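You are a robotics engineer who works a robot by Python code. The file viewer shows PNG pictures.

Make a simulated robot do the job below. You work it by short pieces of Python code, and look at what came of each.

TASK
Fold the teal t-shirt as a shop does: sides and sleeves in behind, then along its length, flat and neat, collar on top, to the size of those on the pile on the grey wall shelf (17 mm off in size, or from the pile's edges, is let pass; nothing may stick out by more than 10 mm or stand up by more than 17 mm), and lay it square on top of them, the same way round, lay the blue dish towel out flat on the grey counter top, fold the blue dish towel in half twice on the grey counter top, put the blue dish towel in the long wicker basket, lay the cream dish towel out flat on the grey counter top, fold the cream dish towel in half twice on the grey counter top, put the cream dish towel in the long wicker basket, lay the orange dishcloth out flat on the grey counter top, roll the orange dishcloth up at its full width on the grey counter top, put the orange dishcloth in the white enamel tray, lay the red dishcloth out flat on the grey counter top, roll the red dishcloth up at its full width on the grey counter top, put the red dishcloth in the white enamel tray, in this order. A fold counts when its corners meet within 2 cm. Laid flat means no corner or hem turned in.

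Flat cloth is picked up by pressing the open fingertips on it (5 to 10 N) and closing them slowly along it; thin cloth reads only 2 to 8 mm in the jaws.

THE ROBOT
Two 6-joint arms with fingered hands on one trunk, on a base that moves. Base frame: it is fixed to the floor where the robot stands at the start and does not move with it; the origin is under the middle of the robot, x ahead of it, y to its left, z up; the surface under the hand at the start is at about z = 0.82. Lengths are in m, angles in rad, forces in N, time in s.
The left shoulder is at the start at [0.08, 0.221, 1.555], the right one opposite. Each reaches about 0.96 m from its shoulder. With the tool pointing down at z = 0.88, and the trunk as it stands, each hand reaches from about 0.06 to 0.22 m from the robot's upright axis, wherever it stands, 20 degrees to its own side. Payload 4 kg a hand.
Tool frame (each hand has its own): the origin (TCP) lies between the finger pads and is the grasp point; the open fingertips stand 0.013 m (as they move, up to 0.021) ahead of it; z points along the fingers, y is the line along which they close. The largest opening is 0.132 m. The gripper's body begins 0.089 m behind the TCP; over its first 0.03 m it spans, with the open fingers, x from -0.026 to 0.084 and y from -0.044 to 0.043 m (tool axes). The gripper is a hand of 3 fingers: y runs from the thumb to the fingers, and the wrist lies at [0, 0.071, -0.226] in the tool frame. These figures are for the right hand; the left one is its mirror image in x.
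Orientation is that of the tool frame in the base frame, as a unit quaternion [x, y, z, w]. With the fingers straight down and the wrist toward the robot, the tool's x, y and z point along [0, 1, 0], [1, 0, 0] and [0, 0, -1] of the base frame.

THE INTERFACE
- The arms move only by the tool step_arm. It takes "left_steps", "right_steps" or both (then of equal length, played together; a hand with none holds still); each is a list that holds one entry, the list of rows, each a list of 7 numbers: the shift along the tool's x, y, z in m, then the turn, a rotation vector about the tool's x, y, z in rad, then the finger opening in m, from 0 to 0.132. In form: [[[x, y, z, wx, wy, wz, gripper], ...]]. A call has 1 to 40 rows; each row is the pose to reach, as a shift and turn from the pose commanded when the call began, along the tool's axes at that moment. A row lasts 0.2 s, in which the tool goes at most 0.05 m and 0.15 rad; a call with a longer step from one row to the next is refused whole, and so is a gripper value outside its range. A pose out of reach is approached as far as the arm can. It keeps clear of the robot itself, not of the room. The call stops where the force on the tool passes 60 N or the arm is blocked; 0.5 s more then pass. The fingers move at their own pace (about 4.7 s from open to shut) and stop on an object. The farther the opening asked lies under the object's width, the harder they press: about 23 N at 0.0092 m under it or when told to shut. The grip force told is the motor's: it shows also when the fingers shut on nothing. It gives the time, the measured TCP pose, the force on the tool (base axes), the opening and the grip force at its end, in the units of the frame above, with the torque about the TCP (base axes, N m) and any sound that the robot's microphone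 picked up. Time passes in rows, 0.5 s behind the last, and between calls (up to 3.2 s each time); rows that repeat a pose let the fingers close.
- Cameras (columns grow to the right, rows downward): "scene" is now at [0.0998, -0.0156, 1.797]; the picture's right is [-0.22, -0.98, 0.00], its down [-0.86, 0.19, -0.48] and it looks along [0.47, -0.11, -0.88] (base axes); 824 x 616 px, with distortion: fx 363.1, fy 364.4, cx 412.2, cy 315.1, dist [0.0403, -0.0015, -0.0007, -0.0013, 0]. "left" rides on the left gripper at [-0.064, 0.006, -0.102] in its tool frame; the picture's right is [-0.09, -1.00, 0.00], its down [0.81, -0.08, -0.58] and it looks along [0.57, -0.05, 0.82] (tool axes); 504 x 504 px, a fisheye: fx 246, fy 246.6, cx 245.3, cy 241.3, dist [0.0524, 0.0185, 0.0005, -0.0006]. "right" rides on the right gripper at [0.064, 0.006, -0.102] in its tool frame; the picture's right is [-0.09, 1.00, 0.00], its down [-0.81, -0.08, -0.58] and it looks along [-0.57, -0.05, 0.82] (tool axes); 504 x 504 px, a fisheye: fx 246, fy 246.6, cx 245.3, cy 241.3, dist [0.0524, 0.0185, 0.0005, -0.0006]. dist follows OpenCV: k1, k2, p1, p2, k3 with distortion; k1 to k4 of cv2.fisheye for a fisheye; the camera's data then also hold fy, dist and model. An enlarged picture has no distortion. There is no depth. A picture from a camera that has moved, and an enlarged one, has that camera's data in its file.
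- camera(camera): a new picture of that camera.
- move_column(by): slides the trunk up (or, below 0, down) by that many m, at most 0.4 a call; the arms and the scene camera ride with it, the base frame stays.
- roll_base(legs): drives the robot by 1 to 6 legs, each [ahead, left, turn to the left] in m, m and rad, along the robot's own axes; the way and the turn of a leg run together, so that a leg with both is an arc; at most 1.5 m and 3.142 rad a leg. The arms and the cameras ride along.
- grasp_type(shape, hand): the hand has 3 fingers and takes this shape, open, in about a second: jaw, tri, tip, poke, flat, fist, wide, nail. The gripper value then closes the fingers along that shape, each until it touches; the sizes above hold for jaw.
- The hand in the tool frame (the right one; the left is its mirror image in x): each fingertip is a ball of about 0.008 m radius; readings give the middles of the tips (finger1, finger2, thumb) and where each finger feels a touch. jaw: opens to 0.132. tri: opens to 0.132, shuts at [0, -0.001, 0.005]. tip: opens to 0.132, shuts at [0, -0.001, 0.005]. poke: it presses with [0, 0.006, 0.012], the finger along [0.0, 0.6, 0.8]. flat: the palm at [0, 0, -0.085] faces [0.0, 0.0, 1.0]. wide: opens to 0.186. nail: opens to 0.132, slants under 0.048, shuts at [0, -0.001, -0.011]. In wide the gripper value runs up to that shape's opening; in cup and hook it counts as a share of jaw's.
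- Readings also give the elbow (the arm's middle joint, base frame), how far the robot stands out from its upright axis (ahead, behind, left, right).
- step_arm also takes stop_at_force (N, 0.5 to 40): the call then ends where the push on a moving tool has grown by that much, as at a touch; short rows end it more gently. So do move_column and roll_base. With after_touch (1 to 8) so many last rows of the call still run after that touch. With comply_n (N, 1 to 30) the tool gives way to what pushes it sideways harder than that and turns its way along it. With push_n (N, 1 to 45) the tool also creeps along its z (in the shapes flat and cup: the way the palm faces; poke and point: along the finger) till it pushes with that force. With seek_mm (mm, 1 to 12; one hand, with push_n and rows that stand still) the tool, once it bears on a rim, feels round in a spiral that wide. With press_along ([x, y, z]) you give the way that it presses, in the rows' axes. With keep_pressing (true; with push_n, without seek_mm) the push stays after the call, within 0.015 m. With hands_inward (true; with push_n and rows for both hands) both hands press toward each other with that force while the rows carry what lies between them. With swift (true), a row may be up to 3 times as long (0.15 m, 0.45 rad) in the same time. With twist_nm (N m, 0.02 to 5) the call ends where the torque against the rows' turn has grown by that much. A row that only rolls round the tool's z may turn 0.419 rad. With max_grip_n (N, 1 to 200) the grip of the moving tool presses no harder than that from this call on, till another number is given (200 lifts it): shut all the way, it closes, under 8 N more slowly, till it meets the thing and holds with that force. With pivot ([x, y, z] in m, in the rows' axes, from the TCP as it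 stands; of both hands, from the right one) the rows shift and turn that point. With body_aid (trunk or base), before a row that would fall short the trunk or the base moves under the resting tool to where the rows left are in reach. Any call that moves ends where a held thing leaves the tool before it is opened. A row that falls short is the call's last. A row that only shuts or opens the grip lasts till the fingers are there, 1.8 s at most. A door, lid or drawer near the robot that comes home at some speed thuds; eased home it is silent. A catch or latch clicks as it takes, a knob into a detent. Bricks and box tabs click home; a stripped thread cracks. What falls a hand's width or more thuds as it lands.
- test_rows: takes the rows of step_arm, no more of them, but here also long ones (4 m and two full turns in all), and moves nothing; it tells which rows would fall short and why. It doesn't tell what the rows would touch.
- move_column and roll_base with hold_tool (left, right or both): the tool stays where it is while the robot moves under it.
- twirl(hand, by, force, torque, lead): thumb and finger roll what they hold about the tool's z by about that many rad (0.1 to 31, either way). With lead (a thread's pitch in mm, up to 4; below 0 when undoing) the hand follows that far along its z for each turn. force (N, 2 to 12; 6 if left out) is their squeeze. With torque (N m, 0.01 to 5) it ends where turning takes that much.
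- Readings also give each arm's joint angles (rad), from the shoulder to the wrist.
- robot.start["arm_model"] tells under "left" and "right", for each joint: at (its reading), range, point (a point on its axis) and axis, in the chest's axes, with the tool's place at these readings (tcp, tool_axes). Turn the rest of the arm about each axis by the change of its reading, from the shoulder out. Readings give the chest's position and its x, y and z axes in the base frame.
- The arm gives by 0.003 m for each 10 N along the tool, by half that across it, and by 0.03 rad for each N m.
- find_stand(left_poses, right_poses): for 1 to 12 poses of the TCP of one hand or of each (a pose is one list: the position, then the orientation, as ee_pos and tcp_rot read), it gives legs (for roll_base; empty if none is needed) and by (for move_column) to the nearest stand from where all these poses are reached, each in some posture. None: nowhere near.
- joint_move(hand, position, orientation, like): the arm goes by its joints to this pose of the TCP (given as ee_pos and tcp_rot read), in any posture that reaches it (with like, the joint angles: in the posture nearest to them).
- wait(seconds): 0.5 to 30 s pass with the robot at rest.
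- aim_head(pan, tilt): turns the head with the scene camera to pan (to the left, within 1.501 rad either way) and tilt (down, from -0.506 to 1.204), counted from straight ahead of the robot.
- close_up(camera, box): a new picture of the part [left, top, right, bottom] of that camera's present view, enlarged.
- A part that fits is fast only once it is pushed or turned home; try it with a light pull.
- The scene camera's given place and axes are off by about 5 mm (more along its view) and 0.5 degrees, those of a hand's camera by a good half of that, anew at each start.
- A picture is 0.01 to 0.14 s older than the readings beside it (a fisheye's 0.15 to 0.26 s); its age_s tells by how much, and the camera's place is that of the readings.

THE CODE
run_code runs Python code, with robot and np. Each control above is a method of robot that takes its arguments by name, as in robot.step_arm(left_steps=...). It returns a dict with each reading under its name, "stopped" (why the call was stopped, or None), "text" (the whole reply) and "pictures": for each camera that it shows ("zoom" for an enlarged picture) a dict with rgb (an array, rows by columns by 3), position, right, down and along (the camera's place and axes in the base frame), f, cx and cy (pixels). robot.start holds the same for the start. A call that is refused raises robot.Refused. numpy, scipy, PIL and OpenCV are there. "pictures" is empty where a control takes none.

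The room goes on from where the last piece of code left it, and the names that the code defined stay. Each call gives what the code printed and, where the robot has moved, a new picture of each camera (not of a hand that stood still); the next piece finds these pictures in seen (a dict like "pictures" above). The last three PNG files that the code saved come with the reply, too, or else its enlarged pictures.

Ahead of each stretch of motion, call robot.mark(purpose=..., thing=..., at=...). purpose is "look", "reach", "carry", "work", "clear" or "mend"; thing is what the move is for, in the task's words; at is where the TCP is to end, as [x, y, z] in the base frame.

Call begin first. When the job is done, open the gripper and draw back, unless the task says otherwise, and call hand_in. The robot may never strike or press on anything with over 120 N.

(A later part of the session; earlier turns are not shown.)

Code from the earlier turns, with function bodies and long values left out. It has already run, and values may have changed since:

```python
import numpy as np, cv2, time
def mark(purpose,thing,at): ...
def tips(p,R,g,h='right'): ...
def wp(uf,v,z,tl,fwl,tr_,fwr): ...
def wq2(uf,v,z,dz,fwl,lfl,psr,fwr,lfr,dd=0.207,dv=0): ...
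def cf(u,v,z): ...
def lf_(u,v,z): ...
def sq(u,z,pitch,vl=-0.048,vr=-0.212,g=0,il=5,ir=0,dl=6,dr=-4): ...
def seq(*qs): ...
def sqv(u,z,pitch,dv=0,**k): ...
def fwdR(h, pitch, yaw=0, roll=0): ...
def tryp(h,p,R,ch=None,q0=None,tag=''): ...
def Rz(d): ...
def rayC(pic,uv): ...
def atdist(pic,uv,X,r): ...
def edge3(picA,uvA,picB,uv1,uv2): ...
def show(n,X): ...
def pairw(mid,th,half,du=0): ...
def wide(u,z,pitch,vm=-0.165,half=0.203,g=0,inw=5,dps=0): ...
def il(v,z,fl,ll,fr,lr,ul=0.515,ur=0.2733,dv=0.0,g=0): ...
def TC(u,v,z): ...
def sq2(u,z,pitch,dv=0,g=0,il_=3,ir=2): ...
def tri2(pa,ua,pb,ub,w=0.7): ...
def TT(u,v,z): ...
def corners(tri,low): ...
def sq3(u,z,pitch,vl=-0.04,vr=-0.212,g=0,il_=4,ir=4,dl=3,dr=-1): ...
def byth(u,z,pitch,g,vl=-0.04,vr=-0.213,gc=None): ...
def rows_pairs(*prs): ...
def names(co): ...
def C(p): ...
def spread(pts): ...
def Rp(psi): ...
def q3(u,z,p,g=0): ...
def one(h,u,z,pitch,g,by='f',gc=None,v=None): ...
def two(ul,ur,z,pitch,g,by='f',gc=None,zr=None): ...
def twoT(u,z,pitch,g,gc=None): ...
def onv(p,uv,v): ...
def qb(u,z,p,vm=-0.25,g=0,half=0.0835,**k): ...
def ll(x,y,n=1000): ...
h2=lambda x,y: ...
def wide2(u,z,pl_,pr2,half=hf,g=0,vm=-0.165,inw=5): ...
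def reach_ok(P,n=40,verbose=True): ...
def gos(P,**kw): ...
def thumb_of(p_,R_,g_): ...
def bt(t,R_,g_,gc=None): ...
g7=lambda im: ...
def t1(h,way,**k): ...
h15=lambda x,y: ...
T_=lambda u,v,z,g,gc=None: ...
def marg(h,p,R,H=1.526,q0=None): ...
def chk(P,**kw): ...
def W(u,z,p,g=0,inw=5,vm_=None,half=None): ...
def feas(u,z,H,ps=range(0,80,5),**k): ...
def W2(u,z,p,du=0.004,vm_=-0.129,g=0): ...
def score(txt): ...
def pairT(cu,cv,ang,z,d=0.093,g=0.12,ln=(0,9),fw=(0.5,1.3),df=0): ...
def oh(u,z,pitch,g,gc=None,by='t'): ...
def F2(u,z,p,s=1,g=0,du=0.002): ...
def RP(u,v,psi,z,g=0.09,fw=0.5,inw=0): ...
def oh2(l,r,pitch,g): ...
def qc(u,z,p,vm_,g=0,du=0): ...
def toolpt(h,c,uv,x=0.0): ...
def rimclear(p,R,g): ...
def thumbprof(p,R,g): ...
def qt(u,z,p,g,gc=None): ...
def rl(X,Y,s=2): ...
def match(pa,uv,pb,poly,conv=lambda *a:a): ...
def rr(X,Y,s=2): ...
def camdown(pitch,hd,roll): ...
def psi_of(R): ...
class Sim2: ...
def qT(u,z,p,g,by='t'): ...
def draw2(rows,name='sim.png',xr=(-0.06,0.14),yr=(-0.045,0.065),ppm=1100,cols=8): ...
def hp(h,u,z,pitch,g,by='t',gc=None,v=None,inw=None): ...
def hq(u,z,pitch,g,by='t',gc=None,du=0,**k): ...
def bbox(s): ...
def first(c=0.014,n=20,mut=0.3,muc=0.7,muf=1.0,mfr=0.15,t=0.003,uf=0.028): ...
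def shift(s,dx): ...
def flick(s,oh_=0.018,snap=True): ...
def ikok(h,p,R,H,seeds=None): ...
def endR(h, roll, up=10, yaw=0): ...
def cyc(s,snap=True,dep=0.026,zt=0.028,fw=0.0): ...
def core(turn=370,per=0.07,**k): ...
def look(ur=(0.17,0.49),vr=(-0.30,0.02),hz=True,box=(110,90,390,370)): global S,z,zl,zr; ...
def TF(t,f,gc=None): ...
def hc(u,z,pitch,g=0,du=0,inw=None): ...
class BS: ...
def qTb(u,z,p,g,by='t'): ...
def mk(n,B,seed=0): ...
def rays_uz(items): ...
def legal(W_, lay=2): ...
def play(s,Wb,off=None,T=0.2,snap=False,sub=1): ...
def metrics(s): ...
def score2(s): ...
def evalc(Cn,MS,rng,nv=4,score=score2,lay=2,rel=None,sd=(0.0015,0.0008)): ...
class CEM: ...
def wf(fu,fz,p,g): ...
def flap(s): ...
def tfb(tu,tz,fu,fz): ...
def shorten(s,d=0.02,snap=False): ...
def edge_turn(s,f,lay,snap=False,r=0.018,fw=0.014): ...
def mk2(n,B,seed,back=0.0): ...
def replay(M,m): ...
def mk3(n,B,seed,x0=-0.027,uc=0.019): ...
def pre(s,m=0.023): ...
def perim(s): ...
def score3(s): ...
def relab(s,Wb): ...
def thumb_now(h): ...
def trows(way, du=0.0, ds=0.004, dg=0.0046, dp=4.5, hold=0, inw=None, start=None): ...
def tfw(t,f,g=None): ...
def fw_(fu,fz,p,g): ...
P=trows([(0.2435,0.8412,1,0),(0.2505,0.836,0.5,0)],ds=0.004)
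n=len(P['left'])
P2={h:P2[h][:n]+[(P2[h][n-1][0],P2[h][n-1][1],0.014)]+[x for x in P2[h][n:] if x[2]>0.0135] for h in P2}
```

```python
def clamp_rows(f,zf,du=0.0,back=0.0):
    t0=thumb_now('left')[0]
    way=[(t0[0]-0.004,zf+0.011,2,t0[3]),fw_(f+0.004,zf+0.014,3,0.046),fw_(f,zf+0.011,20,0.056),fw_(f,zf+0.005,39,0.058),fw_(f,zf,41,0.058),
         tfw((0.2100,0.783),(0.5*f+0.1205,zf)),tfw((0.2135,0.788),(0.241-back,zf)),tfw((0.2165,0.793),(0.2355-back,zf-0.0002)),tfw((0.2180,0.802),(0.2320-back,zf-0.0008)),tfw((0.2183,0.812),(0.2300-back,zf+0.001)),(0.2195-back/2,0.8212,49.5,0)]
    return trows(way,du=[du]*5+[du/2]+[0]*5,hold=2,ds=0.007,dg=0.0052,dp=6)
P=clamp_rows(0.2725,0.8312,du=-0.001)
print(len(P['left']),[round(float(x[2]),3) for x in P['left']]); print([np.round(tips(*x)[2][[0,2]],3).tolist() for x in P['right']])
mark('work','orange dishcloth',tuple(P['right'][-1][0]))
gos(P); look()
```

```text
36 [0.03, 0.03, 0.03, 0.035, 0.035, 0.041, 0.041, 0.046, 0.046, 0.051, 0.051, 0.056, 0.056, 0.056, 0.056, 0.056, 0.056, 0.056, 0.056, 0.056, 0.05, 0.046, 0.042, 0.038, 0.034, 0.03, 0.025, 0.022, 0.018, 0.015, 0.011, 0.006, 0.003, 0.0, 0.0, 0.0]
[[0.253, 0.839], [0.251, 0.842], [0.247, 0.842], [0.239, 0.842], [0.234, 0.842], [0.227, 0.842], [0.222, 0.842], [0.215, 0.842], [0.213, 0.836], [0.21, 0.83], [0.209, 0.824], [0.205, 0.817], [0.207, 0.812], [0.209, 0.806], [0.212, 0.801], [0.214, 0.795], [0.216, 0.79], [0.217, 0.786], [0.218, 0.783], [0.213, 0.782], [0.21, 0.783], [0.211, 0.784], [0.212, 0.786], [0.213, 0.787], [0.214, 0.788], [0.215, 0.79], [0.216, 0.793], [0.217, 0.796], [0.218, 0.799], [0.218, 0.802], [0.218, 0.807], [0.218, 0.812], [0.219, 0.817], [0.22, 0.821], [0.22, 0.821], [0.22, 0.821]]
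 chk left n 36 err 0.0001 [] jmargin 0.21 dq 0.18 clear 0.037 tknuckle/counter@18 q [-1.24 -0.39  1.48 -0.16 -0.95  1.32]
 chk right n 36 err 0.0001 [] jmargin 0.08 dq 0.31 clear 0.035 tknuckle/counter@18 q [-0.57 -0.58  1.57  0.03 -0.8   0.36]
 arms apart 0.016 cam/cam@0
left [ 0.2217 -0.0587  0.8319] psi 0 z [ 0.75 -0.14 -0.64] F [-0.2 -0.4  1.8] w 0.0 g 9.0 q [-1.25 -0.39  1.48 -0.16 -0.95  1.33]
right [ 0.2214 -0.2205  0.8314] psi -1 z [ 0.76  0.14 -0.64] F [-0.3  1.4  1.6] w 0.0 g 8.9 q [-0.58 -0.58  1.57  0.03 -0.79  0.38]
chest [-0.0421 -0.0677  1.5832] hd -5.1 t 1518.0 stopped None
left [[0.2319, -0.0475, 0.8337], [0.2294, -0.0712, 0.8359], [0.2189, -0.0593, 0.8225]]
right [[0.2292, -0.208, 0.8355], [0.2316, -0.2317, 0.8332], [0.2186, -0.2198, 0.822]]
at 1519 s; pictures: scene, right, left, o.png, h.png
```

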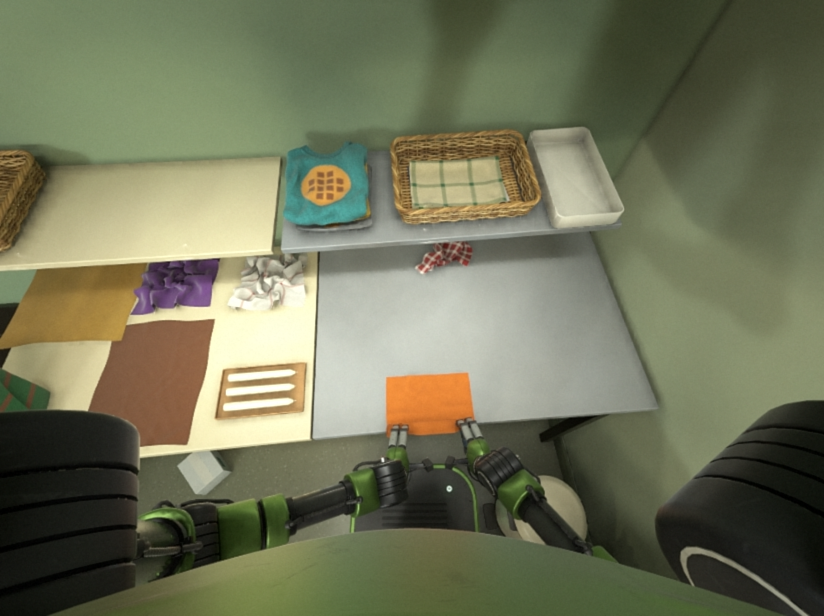

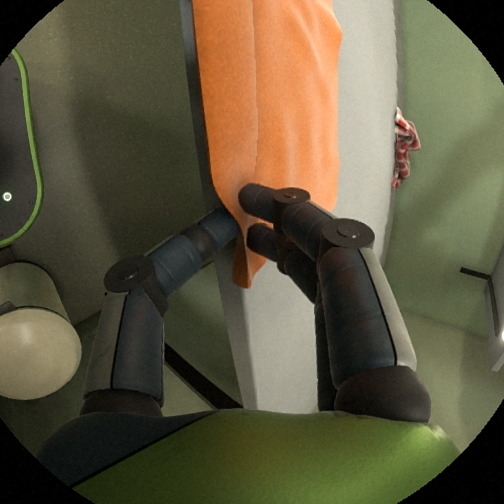

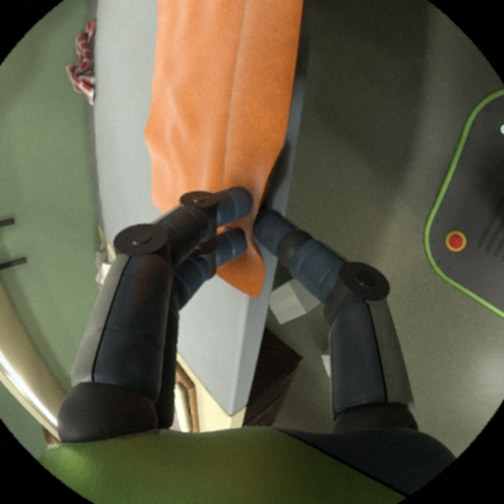

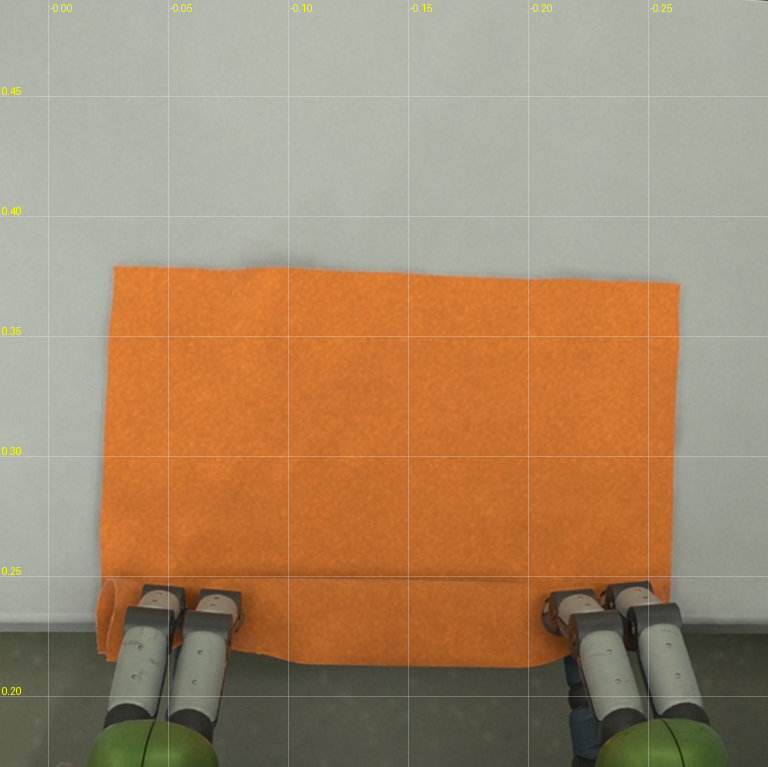

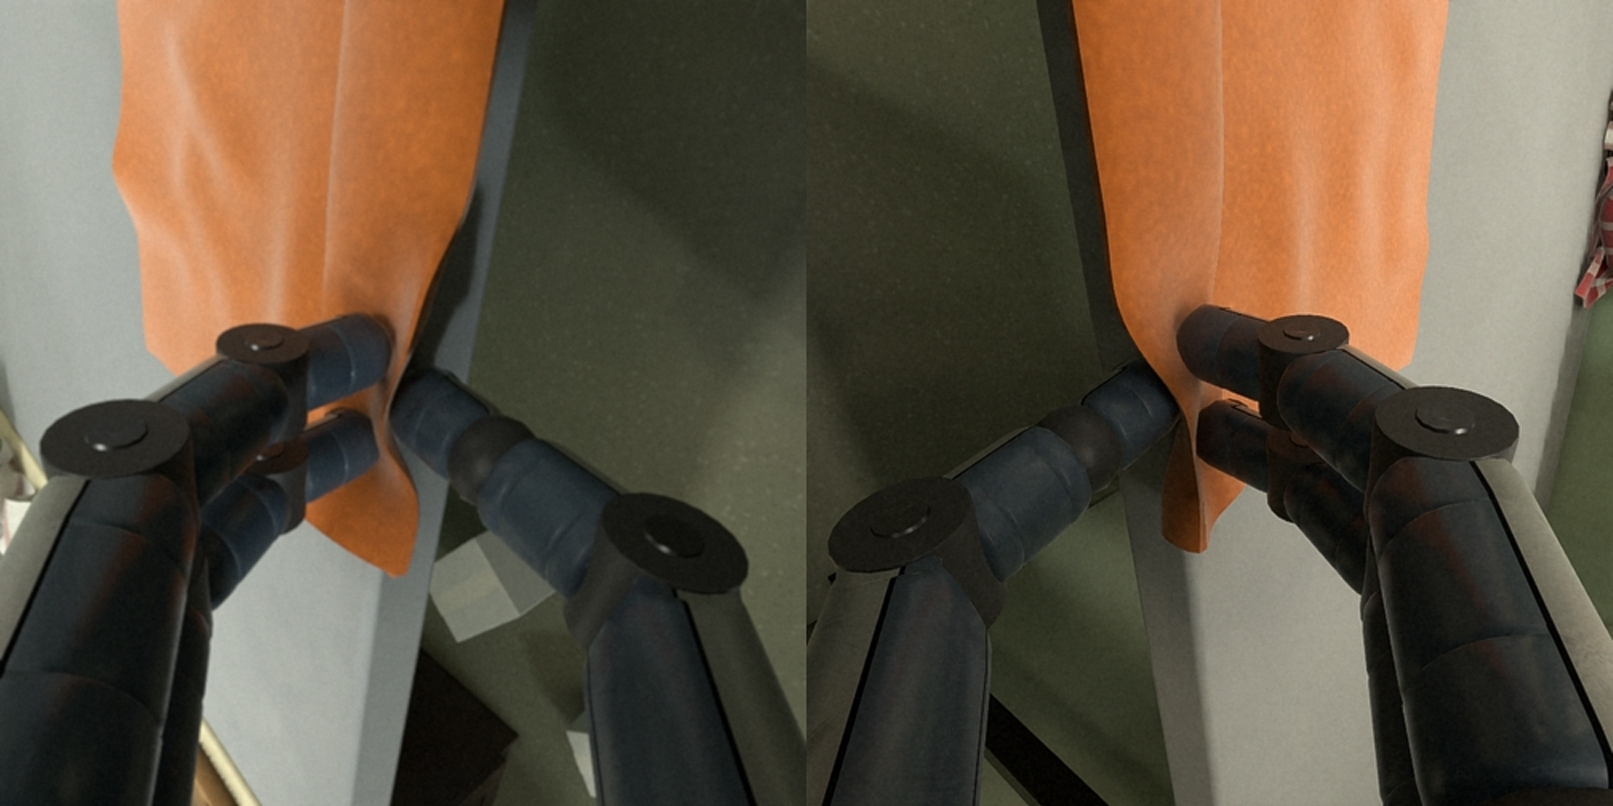

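```python
def turn_rows(b,r,zc=0.8235,extra=0.0):
    way=[]
    for ang,p,dr in ((42,35,0.0015),(68,18,0.001),(90,4,0),(113,1,-0.001),(135,0.5,-0.002)):
        cu=b-(r+dr)*np.cos(np.radians(ang)); cz=zc+(r+dr)*np.sin(np.radians(ang))
        way.append((cu-0.0085*np.cos(np.radians(p)),cz-0.0085*np.sin(np.radians(p)),p,0))
    n=len(trows(way,ds=0.005,dp=5.5)['left']); e=way[-1]
    P=trows(way+[(e[0]+0.001,e[1],1,0.014),(e[0]+0.004+extra,e[1]+0.001,2,0.03)],ds=0.005,dp=5.5,dg=0.0055)
    print(np.round(way,4).tolist())
    return {h:P[h][:n]+[(P[h][n-1][0],P[h][n-1][1],0.014)]+[x for x in P[h][n:] if x[2]>0.0135] for h in P}
P=turn_rows(0.245,0.022)
gos(P); look()
```

```text
[[0.2206, 0.8343, 35.0, 0.0], [0.2283, 0.8422, 18.0, 0.0], [0.2365, 0.8449, 4.0, 0.0], [0.2447, 0.8427, 1.0, 0.0], [0.2506, 0.8376, 0.5, 0.0]]
 chk left n 19 err 0.0001 [] jmargin 0.21 dq 0.17 clear 0.036 fknuckle/counter@13 q [-0.45 -0.05  1.31  0.43 -1.79  0.47]
 chk right n 19 err 0.0001 [] jmargin 0.07 dq 0.15 clear 0.036 fknuckle/counter@13 q [-0.22 -0.06  1.33  0.2  -1.92  0.08]
 arms apart 0.016 cam/cam@0
left [ 0.2785 -0.0591  0.843 ] psi -0 z [ 0.03 -0.14 -0.99] F [-0.5 -1.4 -0.4] w 0.0296 g 0.0 q [-0.46 -0.06  1.33  0.44 -1.79  0.47]
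right [ 0.2795 -0.2203  0.8418] psi 0 z [ 0.03  0.14 -0.99] F [1.  1.1 0.6] w 0.0294 g 0.0 q [-0.22 -0.07  1.33  0.2  -1.92  0.08]
chest [-0.0401 -0.0681  1.5831] hd -5.1 t 1524.2 stopped None
left [[0.3017, -0.048, 0.8371], [0.3016, -0.0717, 0.8405], [0.2546, -0.0596, 0.8383]]
right [[0.3025, -0.2076, 0.8391], [0.3027, -0.2314, 0.8359], [0.2556, -0.2199, 0.8371]]
at 1524 s; pictures: scene, right, left, o.png, h.png
```

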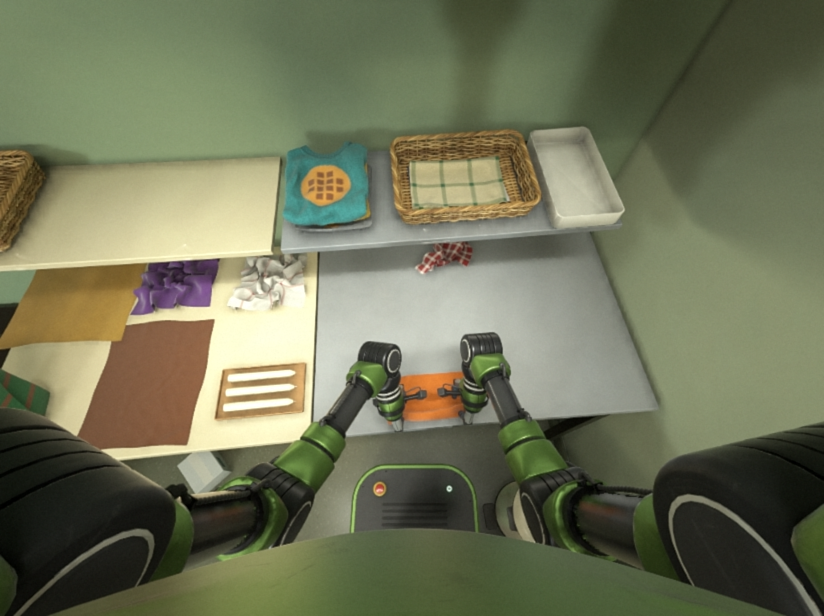

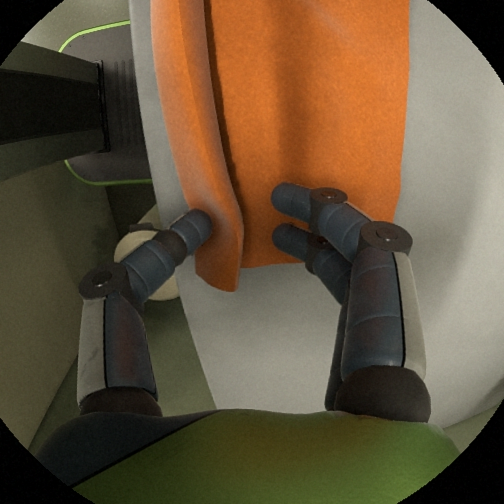

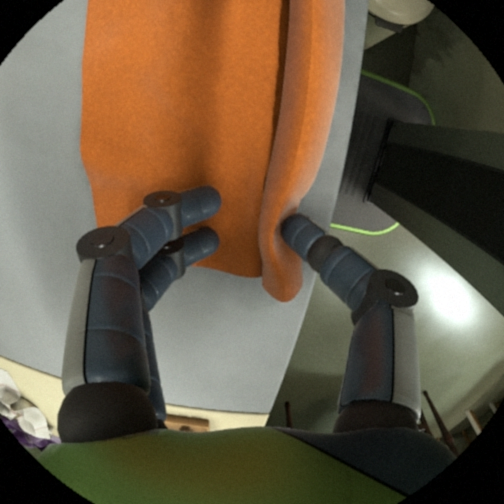

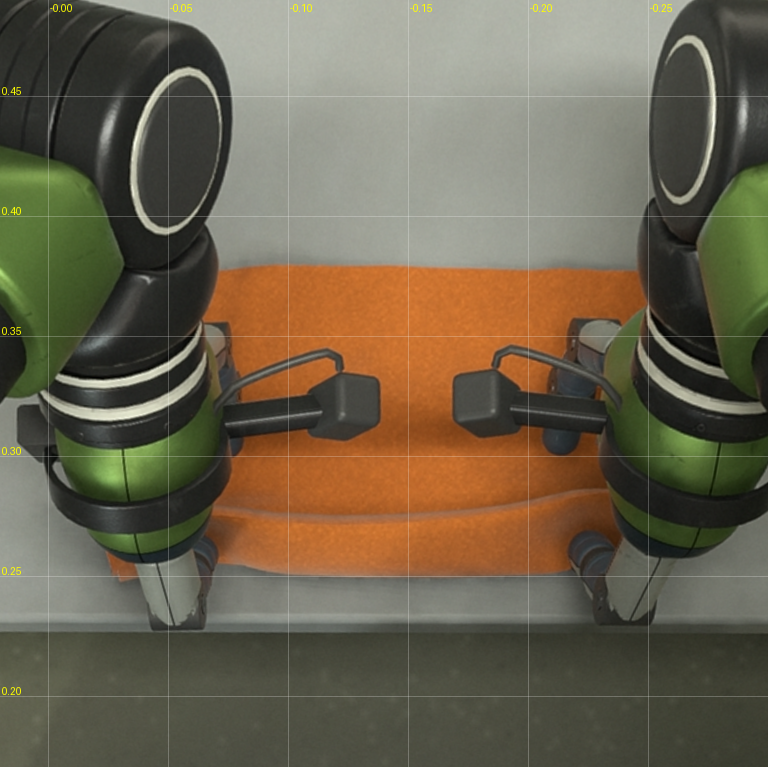

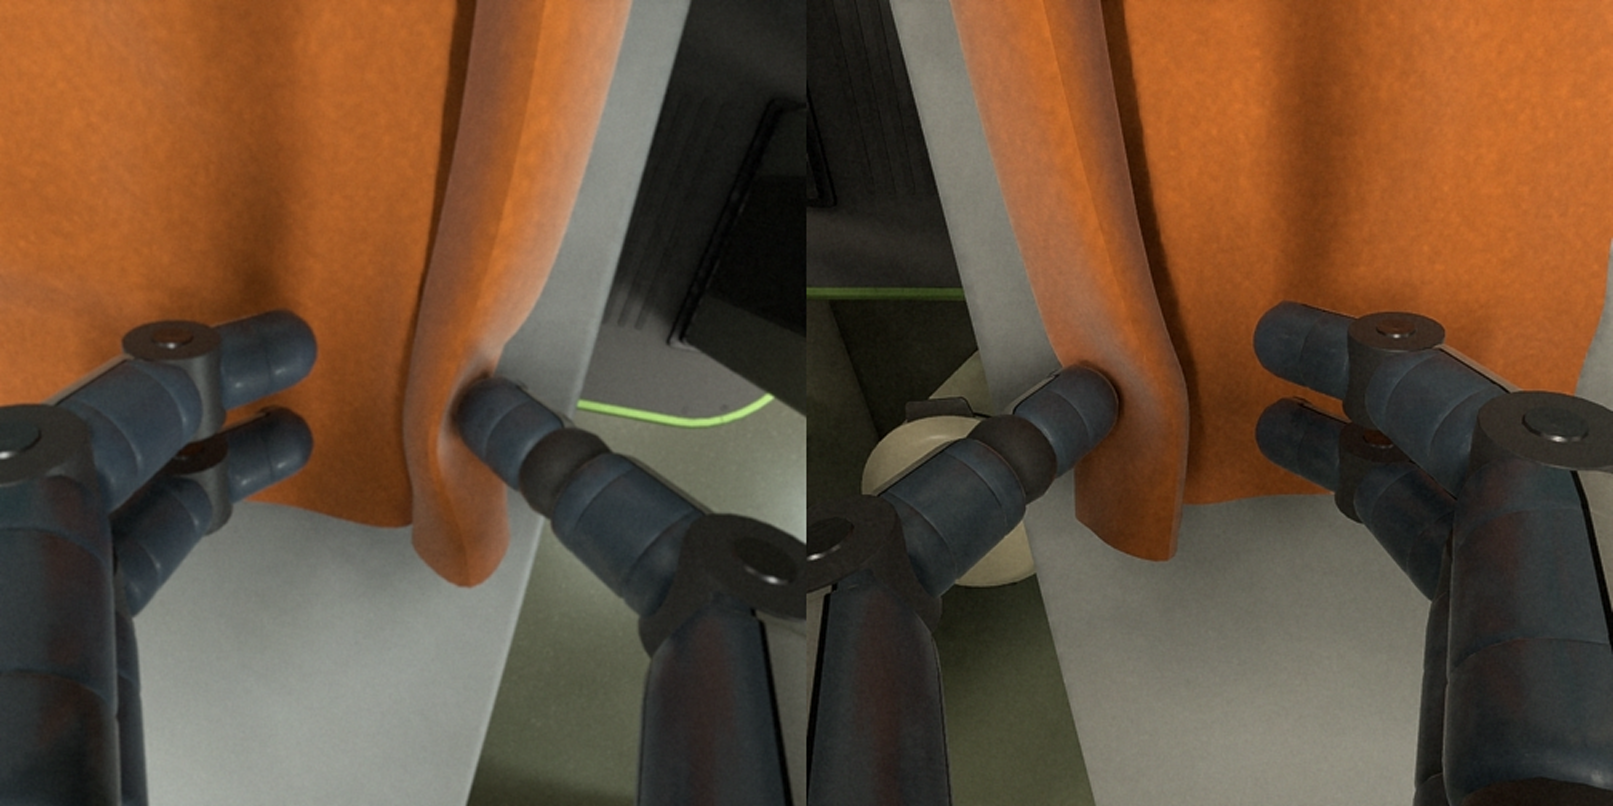

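```python
P=trows([(0.262,0.841,2,0.03),(0.272,0.8435,2,0.03),(0.282,0.8425,2,0.03)],ds=0.004)
gos(P); look()
```

```text
chk left n 8 err 0.0001 [] jmargin 0.19 dq 0.02 clear 0.038 tknuckle/counter@0 q [-0.42  0.01  1.27  0.42 -1.81  0.44]
 chk right n 8 err 0.0000 [] jmargin 0.08 dq 0.01 clear 0.038 tknuckle/counter@0 q [-0.21  0.    1.28  0.19 -1.93  0.07]
 arms apart 0.016 cam/cam@0
left [ 0.3059 -0.0592  0.8475] psi -0 z [ 0.03 -0.14 -0.99] F [-0.1 -1.2 -0.4] w 0.0296 g 0.0 q [-0.42  0.    1.28  0.42 -1.82  0.44]
right [ 0.3048 -0.2201  0.8479] psi -0 z [ 0.04  0.14 -0.99] F [ 0.5  1.3 -0.1] w 0.0294 g 0.0 q [-0.22 -0.01  1.3   0.2  -1.93  0.09]
chest [-0.0398 -0.0682  1.5831] hd -5.1 t 1527.0 stopped None
left [[0.3292, -0.0481, 0.8416], [0.329, -0.0719, 0.845], [0.2821, -0.0598, 0.8428]]
right [[0.3279, -0.2076, 0.8454], [0.3279, -0.2314, 0.8421], [0.2809, -0.2195, 0.8431]]
at 1527 s; pictures: scene, right, left, o.png, h.png
```

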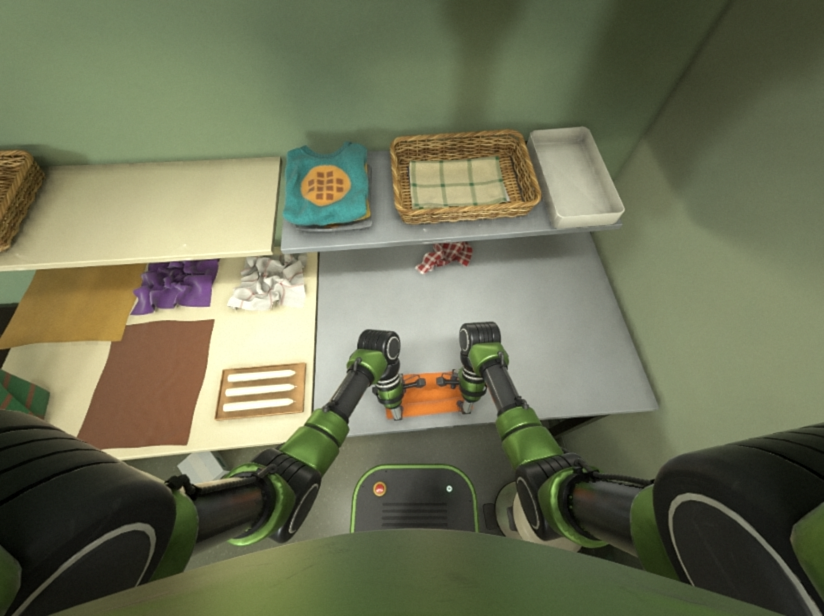

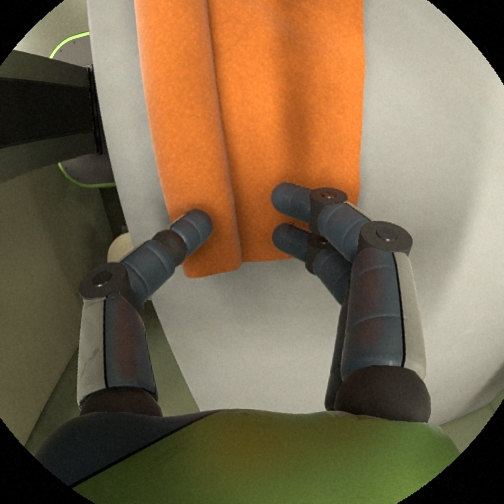

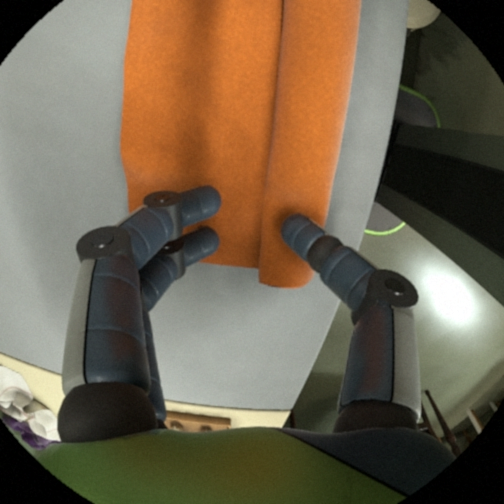

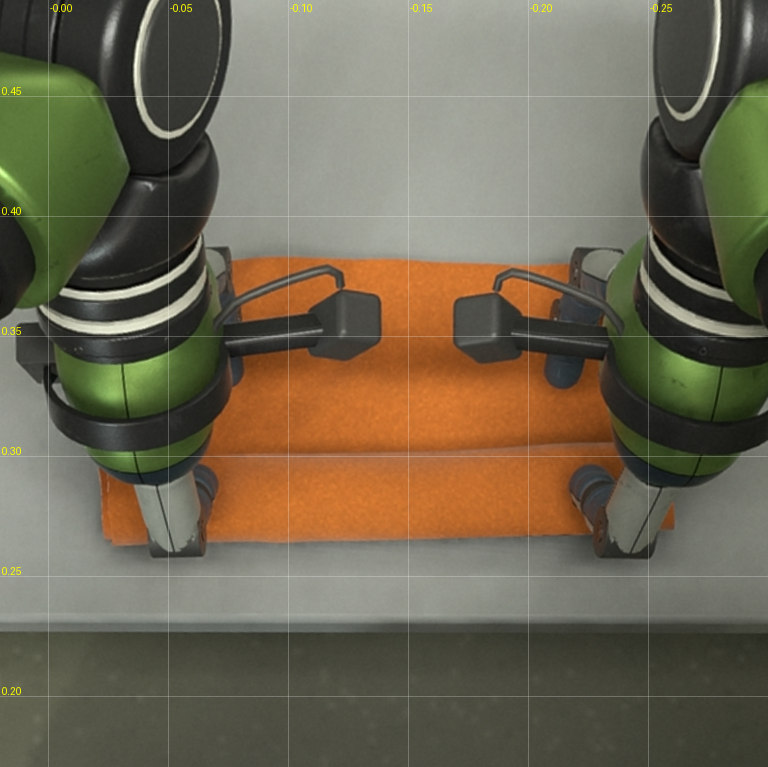

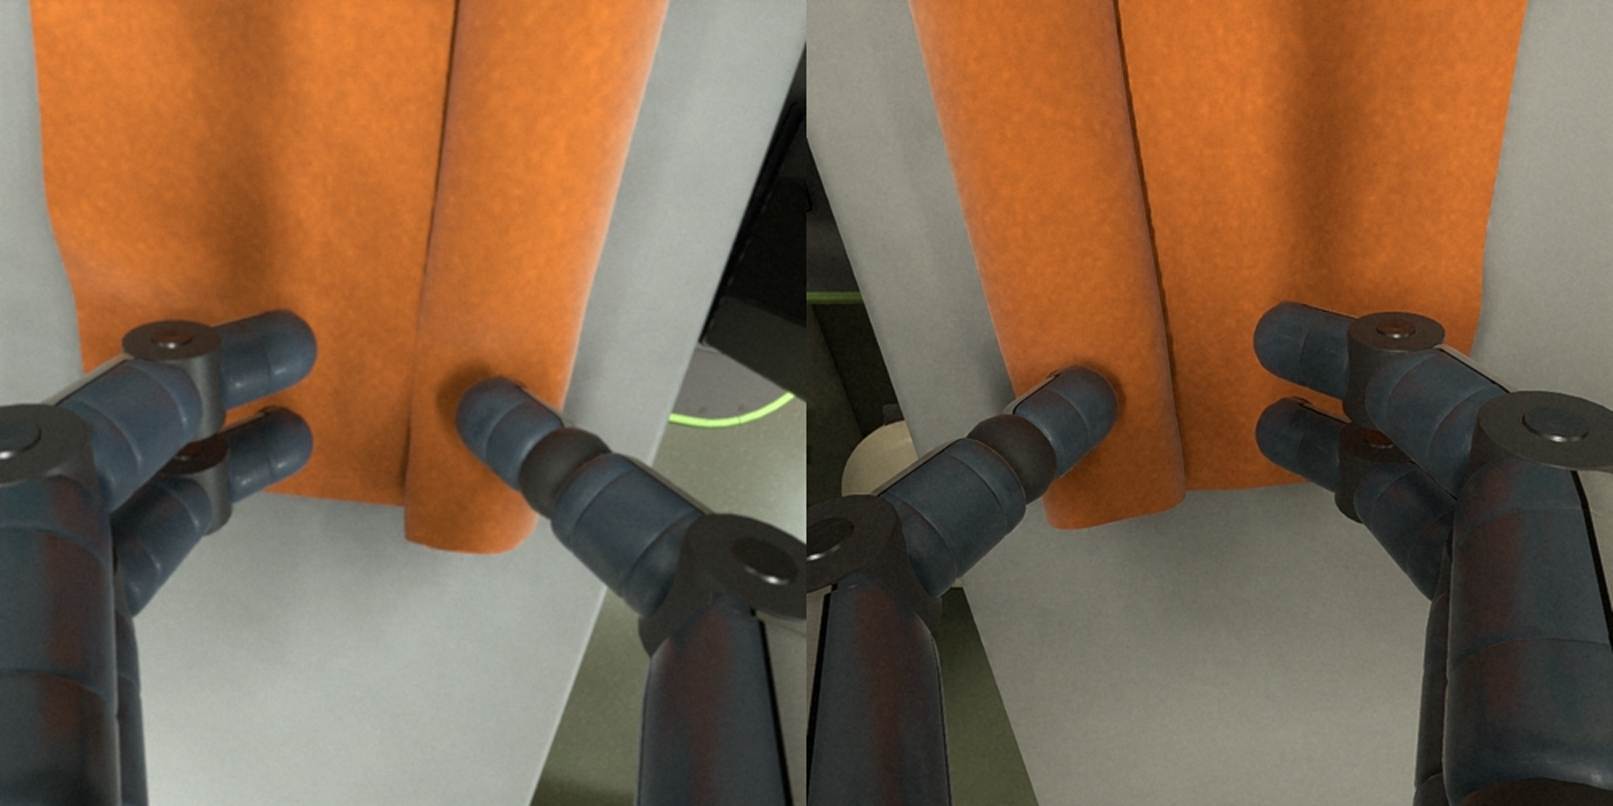

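```python
def clamp_rows(f,zf,du=0.0,back=0.0):
    t0=thumb_now('left')[0]; gl=max((f-0.2155)/np.cos(np.radians(36))-0.017,0.04)
    way=[(t0[0]-0.006,max(t0[1]+0.003,zf+0.013),2,t0[3]+0.004),fw_(f+0.004,zf+0.017,3,gl-0.008),fw_(f,zf+0.014,18,gl),fw_(f,zf+0.006,34,gl),fw_(f,zf,36,gl),
         tfw((0.2100,0.783),(0.5*f+0.1205,zf)),tfw((0.2135,0.788),(0.241-back,zf)),tfw((0.2165,0.793),(0.2355-back,zf-0.0002)),tfw((0.2180,0.802),(0.2320-back,zf-0.0008)),tfw((0.2183,0.812),(0.2300-back,zf+0.001)),(0.2195-back/2,0.8212,49.5,0)]
    return trows(way,du=[du]*5+[du/2]+[0]*5,hold=2,ds=0.008,dg=0.0055,dp=6)
P=clamp_rows(0.2895,0.8316,du=-0.002)
print(len(P['left'])); print([np.round(tips(*x)[2][[0,2]],3).tolist() for x in P['right']])
gos(P); look()
```

```text
40
[[0.278, 0.846], [0.271, 0.846], [0.263, 0.845], [0.256, 0.845], [0.249, 0.845], [0.241, 0.845], [0.234, 0.845], [0.227, 0.845], [0.219, 0.844], [0.212, 0.844], [0.211, 0.838], [0.208, 0.831], [0.207, 0.824], [0.205, 0.817], [0.207, 0.811], [0.209, 0.805], [0.211, 0.799], [0.213, 0.793], [0.216, 0.786], [0.217, 0.782], [0.217, 0.778], [0.216, 0.779], [0.214, 0.78], [0.213, 0.782], [0.211, 0.783], [0.212, 0.784], [0.212, 0.785], [0.212, 0.786], [0.213, 0.787], [0.214, 0.788], [0.215, 0.79], [0.216, 0.793], [0.217, 0.798], [0.218, 0.802], [0.218, 0.807], [0.218, 0.812], [0.219, 0.817], [0.22, 0.821], [0.22, 0.821], [0.22, 0.821]]
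 chk left n 40 err 0.0001 [] jmargin 0.19 dq 0.19 clear 0.035 tknuckle/counter@20 q [-1.24 -0.39  1.48 -0.16 -0.95  1.32]
 chk right n 40 err 0.0001 [] jmargin 0.07 dq 0.34 clear 0.031 tknuckle/counter@20 q [-0.57 -0.58  1.57  0.03 -0.8   0.36]
 arms apart 0.016 cam/cam@34
left [ 0.2222 -0.0585  0.8302] psi -0 z [ 0.76 -0.13 -0.64] F [-0.3 -0.6  1.3] w 0.0059 g 9.1 q [-1.26 -0.39  1.47 -0.17 -0.96  1.34]
right [ 0.2224 -0.2208  0.832 ] psi -0 z [ 0.76  0.14 -0.64] F [0.5 1.4 2.4] w 0.0 g 8.5 q [-0.57 -0.58  1.57  0.03 -0.79  0.37]
chest [-0.0421 -0.0677  1.5832] hd -5.1 t 1536.3 stopped None
left [[0.2324, -0.0473, 0.8321], [0.2299, -0.0711, 0.8341], [0.2194, -0.059, 0.8208]]
right [[0.2301, -0.2082, 0.8361], [0.2326, -0.232, 0.8338], [0.2196, -0.2201, 0.8226]]
at 1536 s; pictures: scene, right, left, o.png, h.png
```

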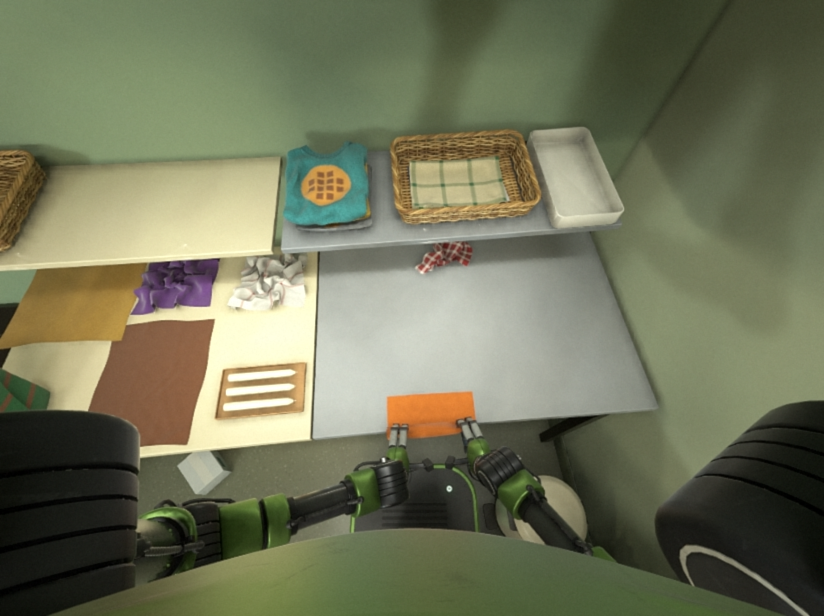

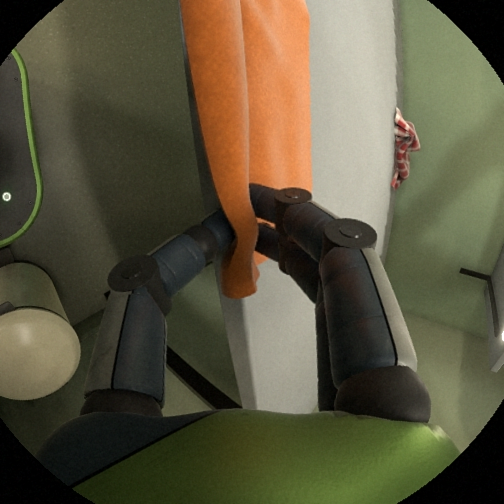

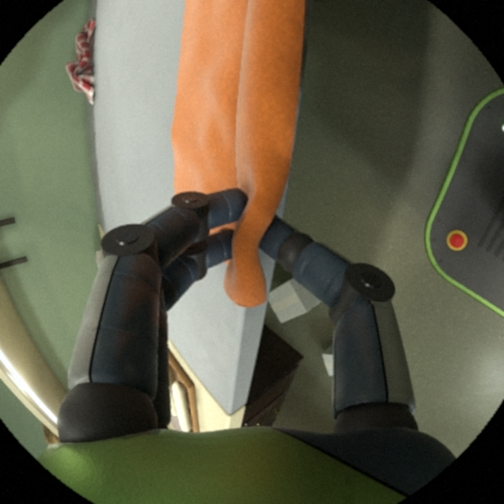

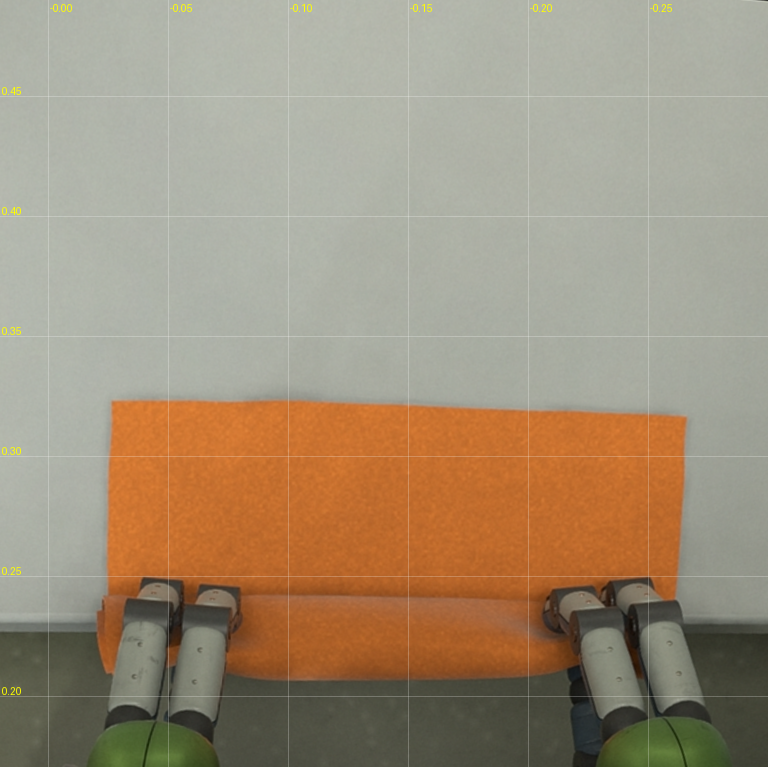

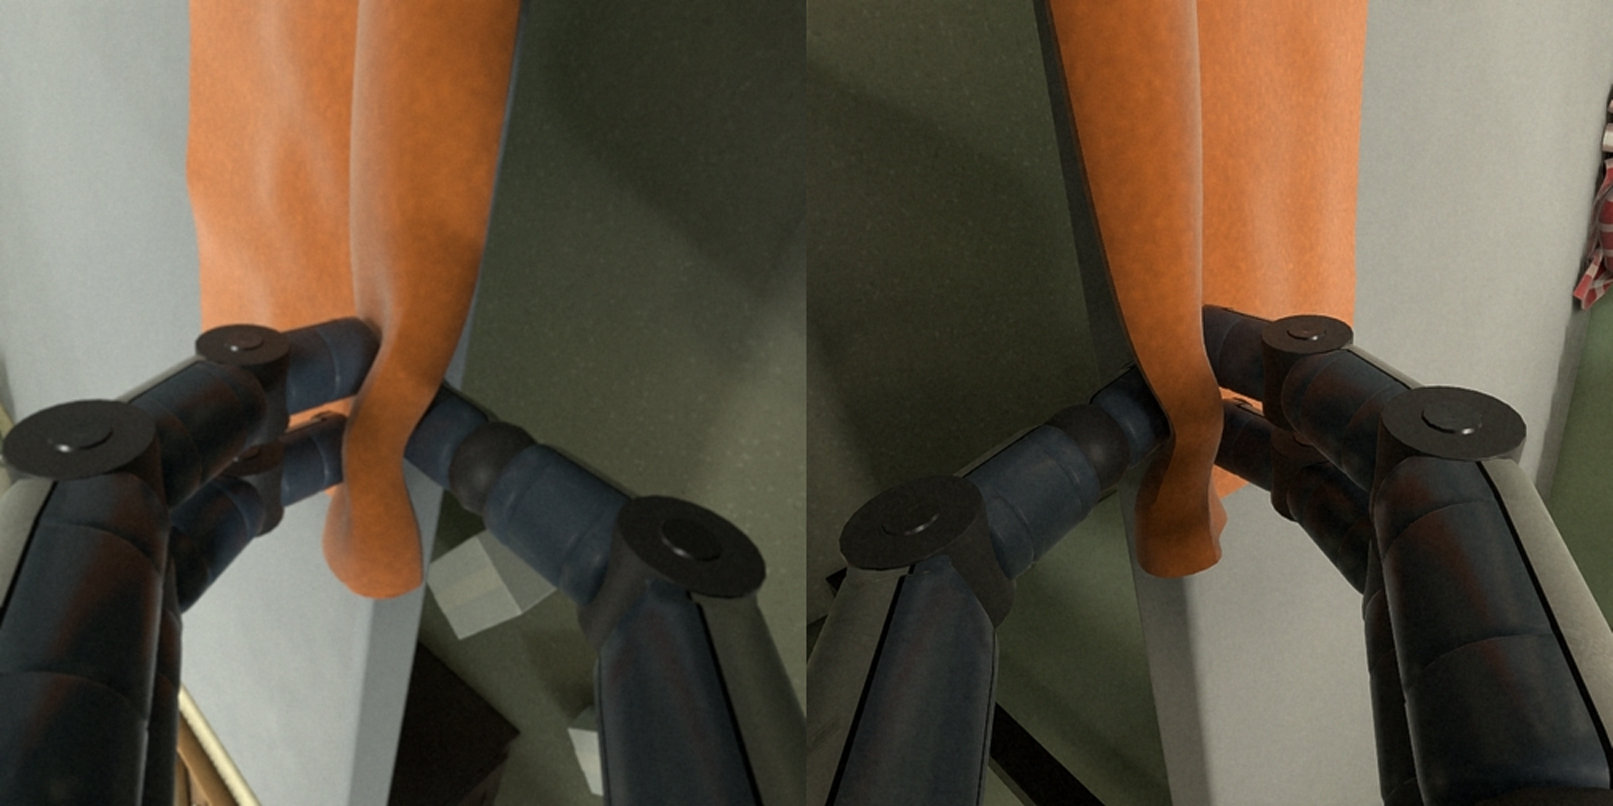

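```python
def turn_rows(b,r,zc=0.8245,follow=None):
    way=[]
    for ang,p,dr in ((42,35,0.0015),(68,18,0.001),(90,4,0),(113,1,-0.0005),(133,0.5,-0.001)):
        cu=b-(r+dr)*np.cos(np.radians(ang)); cz=zc+(r+dr)*np.sin(np.radians(ang))
        way.append((cu-0.0085*np.cos(np.radians(p)),cz-0.0085*np.sin(np.radians(p)),p,0))
    n=len(trows(way,ds=0.005,dp=5.5)['left']); e=way[-1]
    more=[(e[0]+0.001,e[1],1,0.014),(e[0]+0.004,e[1]+0.001,2,0.03)]+[(e[0]+a,zz,2,0.03) for a,zz in (follow or [])]
    P=trows(way+more,ds=0.005,dp=5.5,dg=0.0055)
    print(np.round(way+more,4).tolist())
    return {h:P[h][:n]+[(P[h][n-1][0],P[h][n-1][1],0.014)]+[x for x in P[h][n:] if x[2]>0.0135] for h in P}
P=turn_rows(0.2425,0.0205,follow=[(0.011,0.842),(0.021,0.845),(0.031,0.8445)])
gos(P); look()
```

```text
[[0.2192, 0.8343, 35.0, 0.0], [0.2264, 0.8418, 18.0, 0.0], [0.234, 0.8444, 4.0, 0.0], [0.2418, 0.8428, 1.0, 0.0], [0.2473, 0.8387, 0.5, 0.0], [0.2483, 0.8387, 1.0, 0.014], [0.2513, 0.8397, 2.0, 0.03], [0.2583, 0.842, 2.0, 0.03], [0.2683, 0.845, 2.0, 0.03], [0.2783, 0.8445, 2.0, 0.03]]
 chk left n 27 err 0.0001 [] jmargin 0.19 dq 0.17 clear 0.037 fknuckle/counter@13 q [-0.42  0.    1.28  0.42 -1.82  0.45]
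 chk right n 27 err 0.0001 [] jmargin 0.07 dq 0.15 clear 0.037 fknuckle/counter@13 q [-0.21 -0.01  1.29  0.19 -1.93  0.07]
 arms apart 0.016 cam/cam@11
left [ 0.302  -0.0598  0.8491] psi -0 z [ 0.03 -0.14 -0.99] F [-0.3 -1.5 -0.1] w 0.0283 g 0.0 q [-0.42 -0.01  1.3   0.42 -1.82  0.45]
right [ 0.3022 -0.2208  0.8474] psi 0 z [ 0.03  0.14 -0.99] F [0.5 0.2 1.6] w 0.0298 g 0.1 q [-0.22 -0.01  1.3   0.19 -1.93  0.08]
chest [-0.0398 -0.0682  1.5831] hd -5.1 t 1543.4 stopped None
left [[0.3253, -0.0487, 0.8432], [0.3251, -0.0725, 0.8466], [0.2782, -0.0603, 0.8443]]
right [[0.3252, -0.2081, 0.8447], [0.3254, -0.2319, 0.8415], [0.2783, -0.2203, 0.8427]]
at 1543 s; pictures: scene, right, left, o.png, h.png
```

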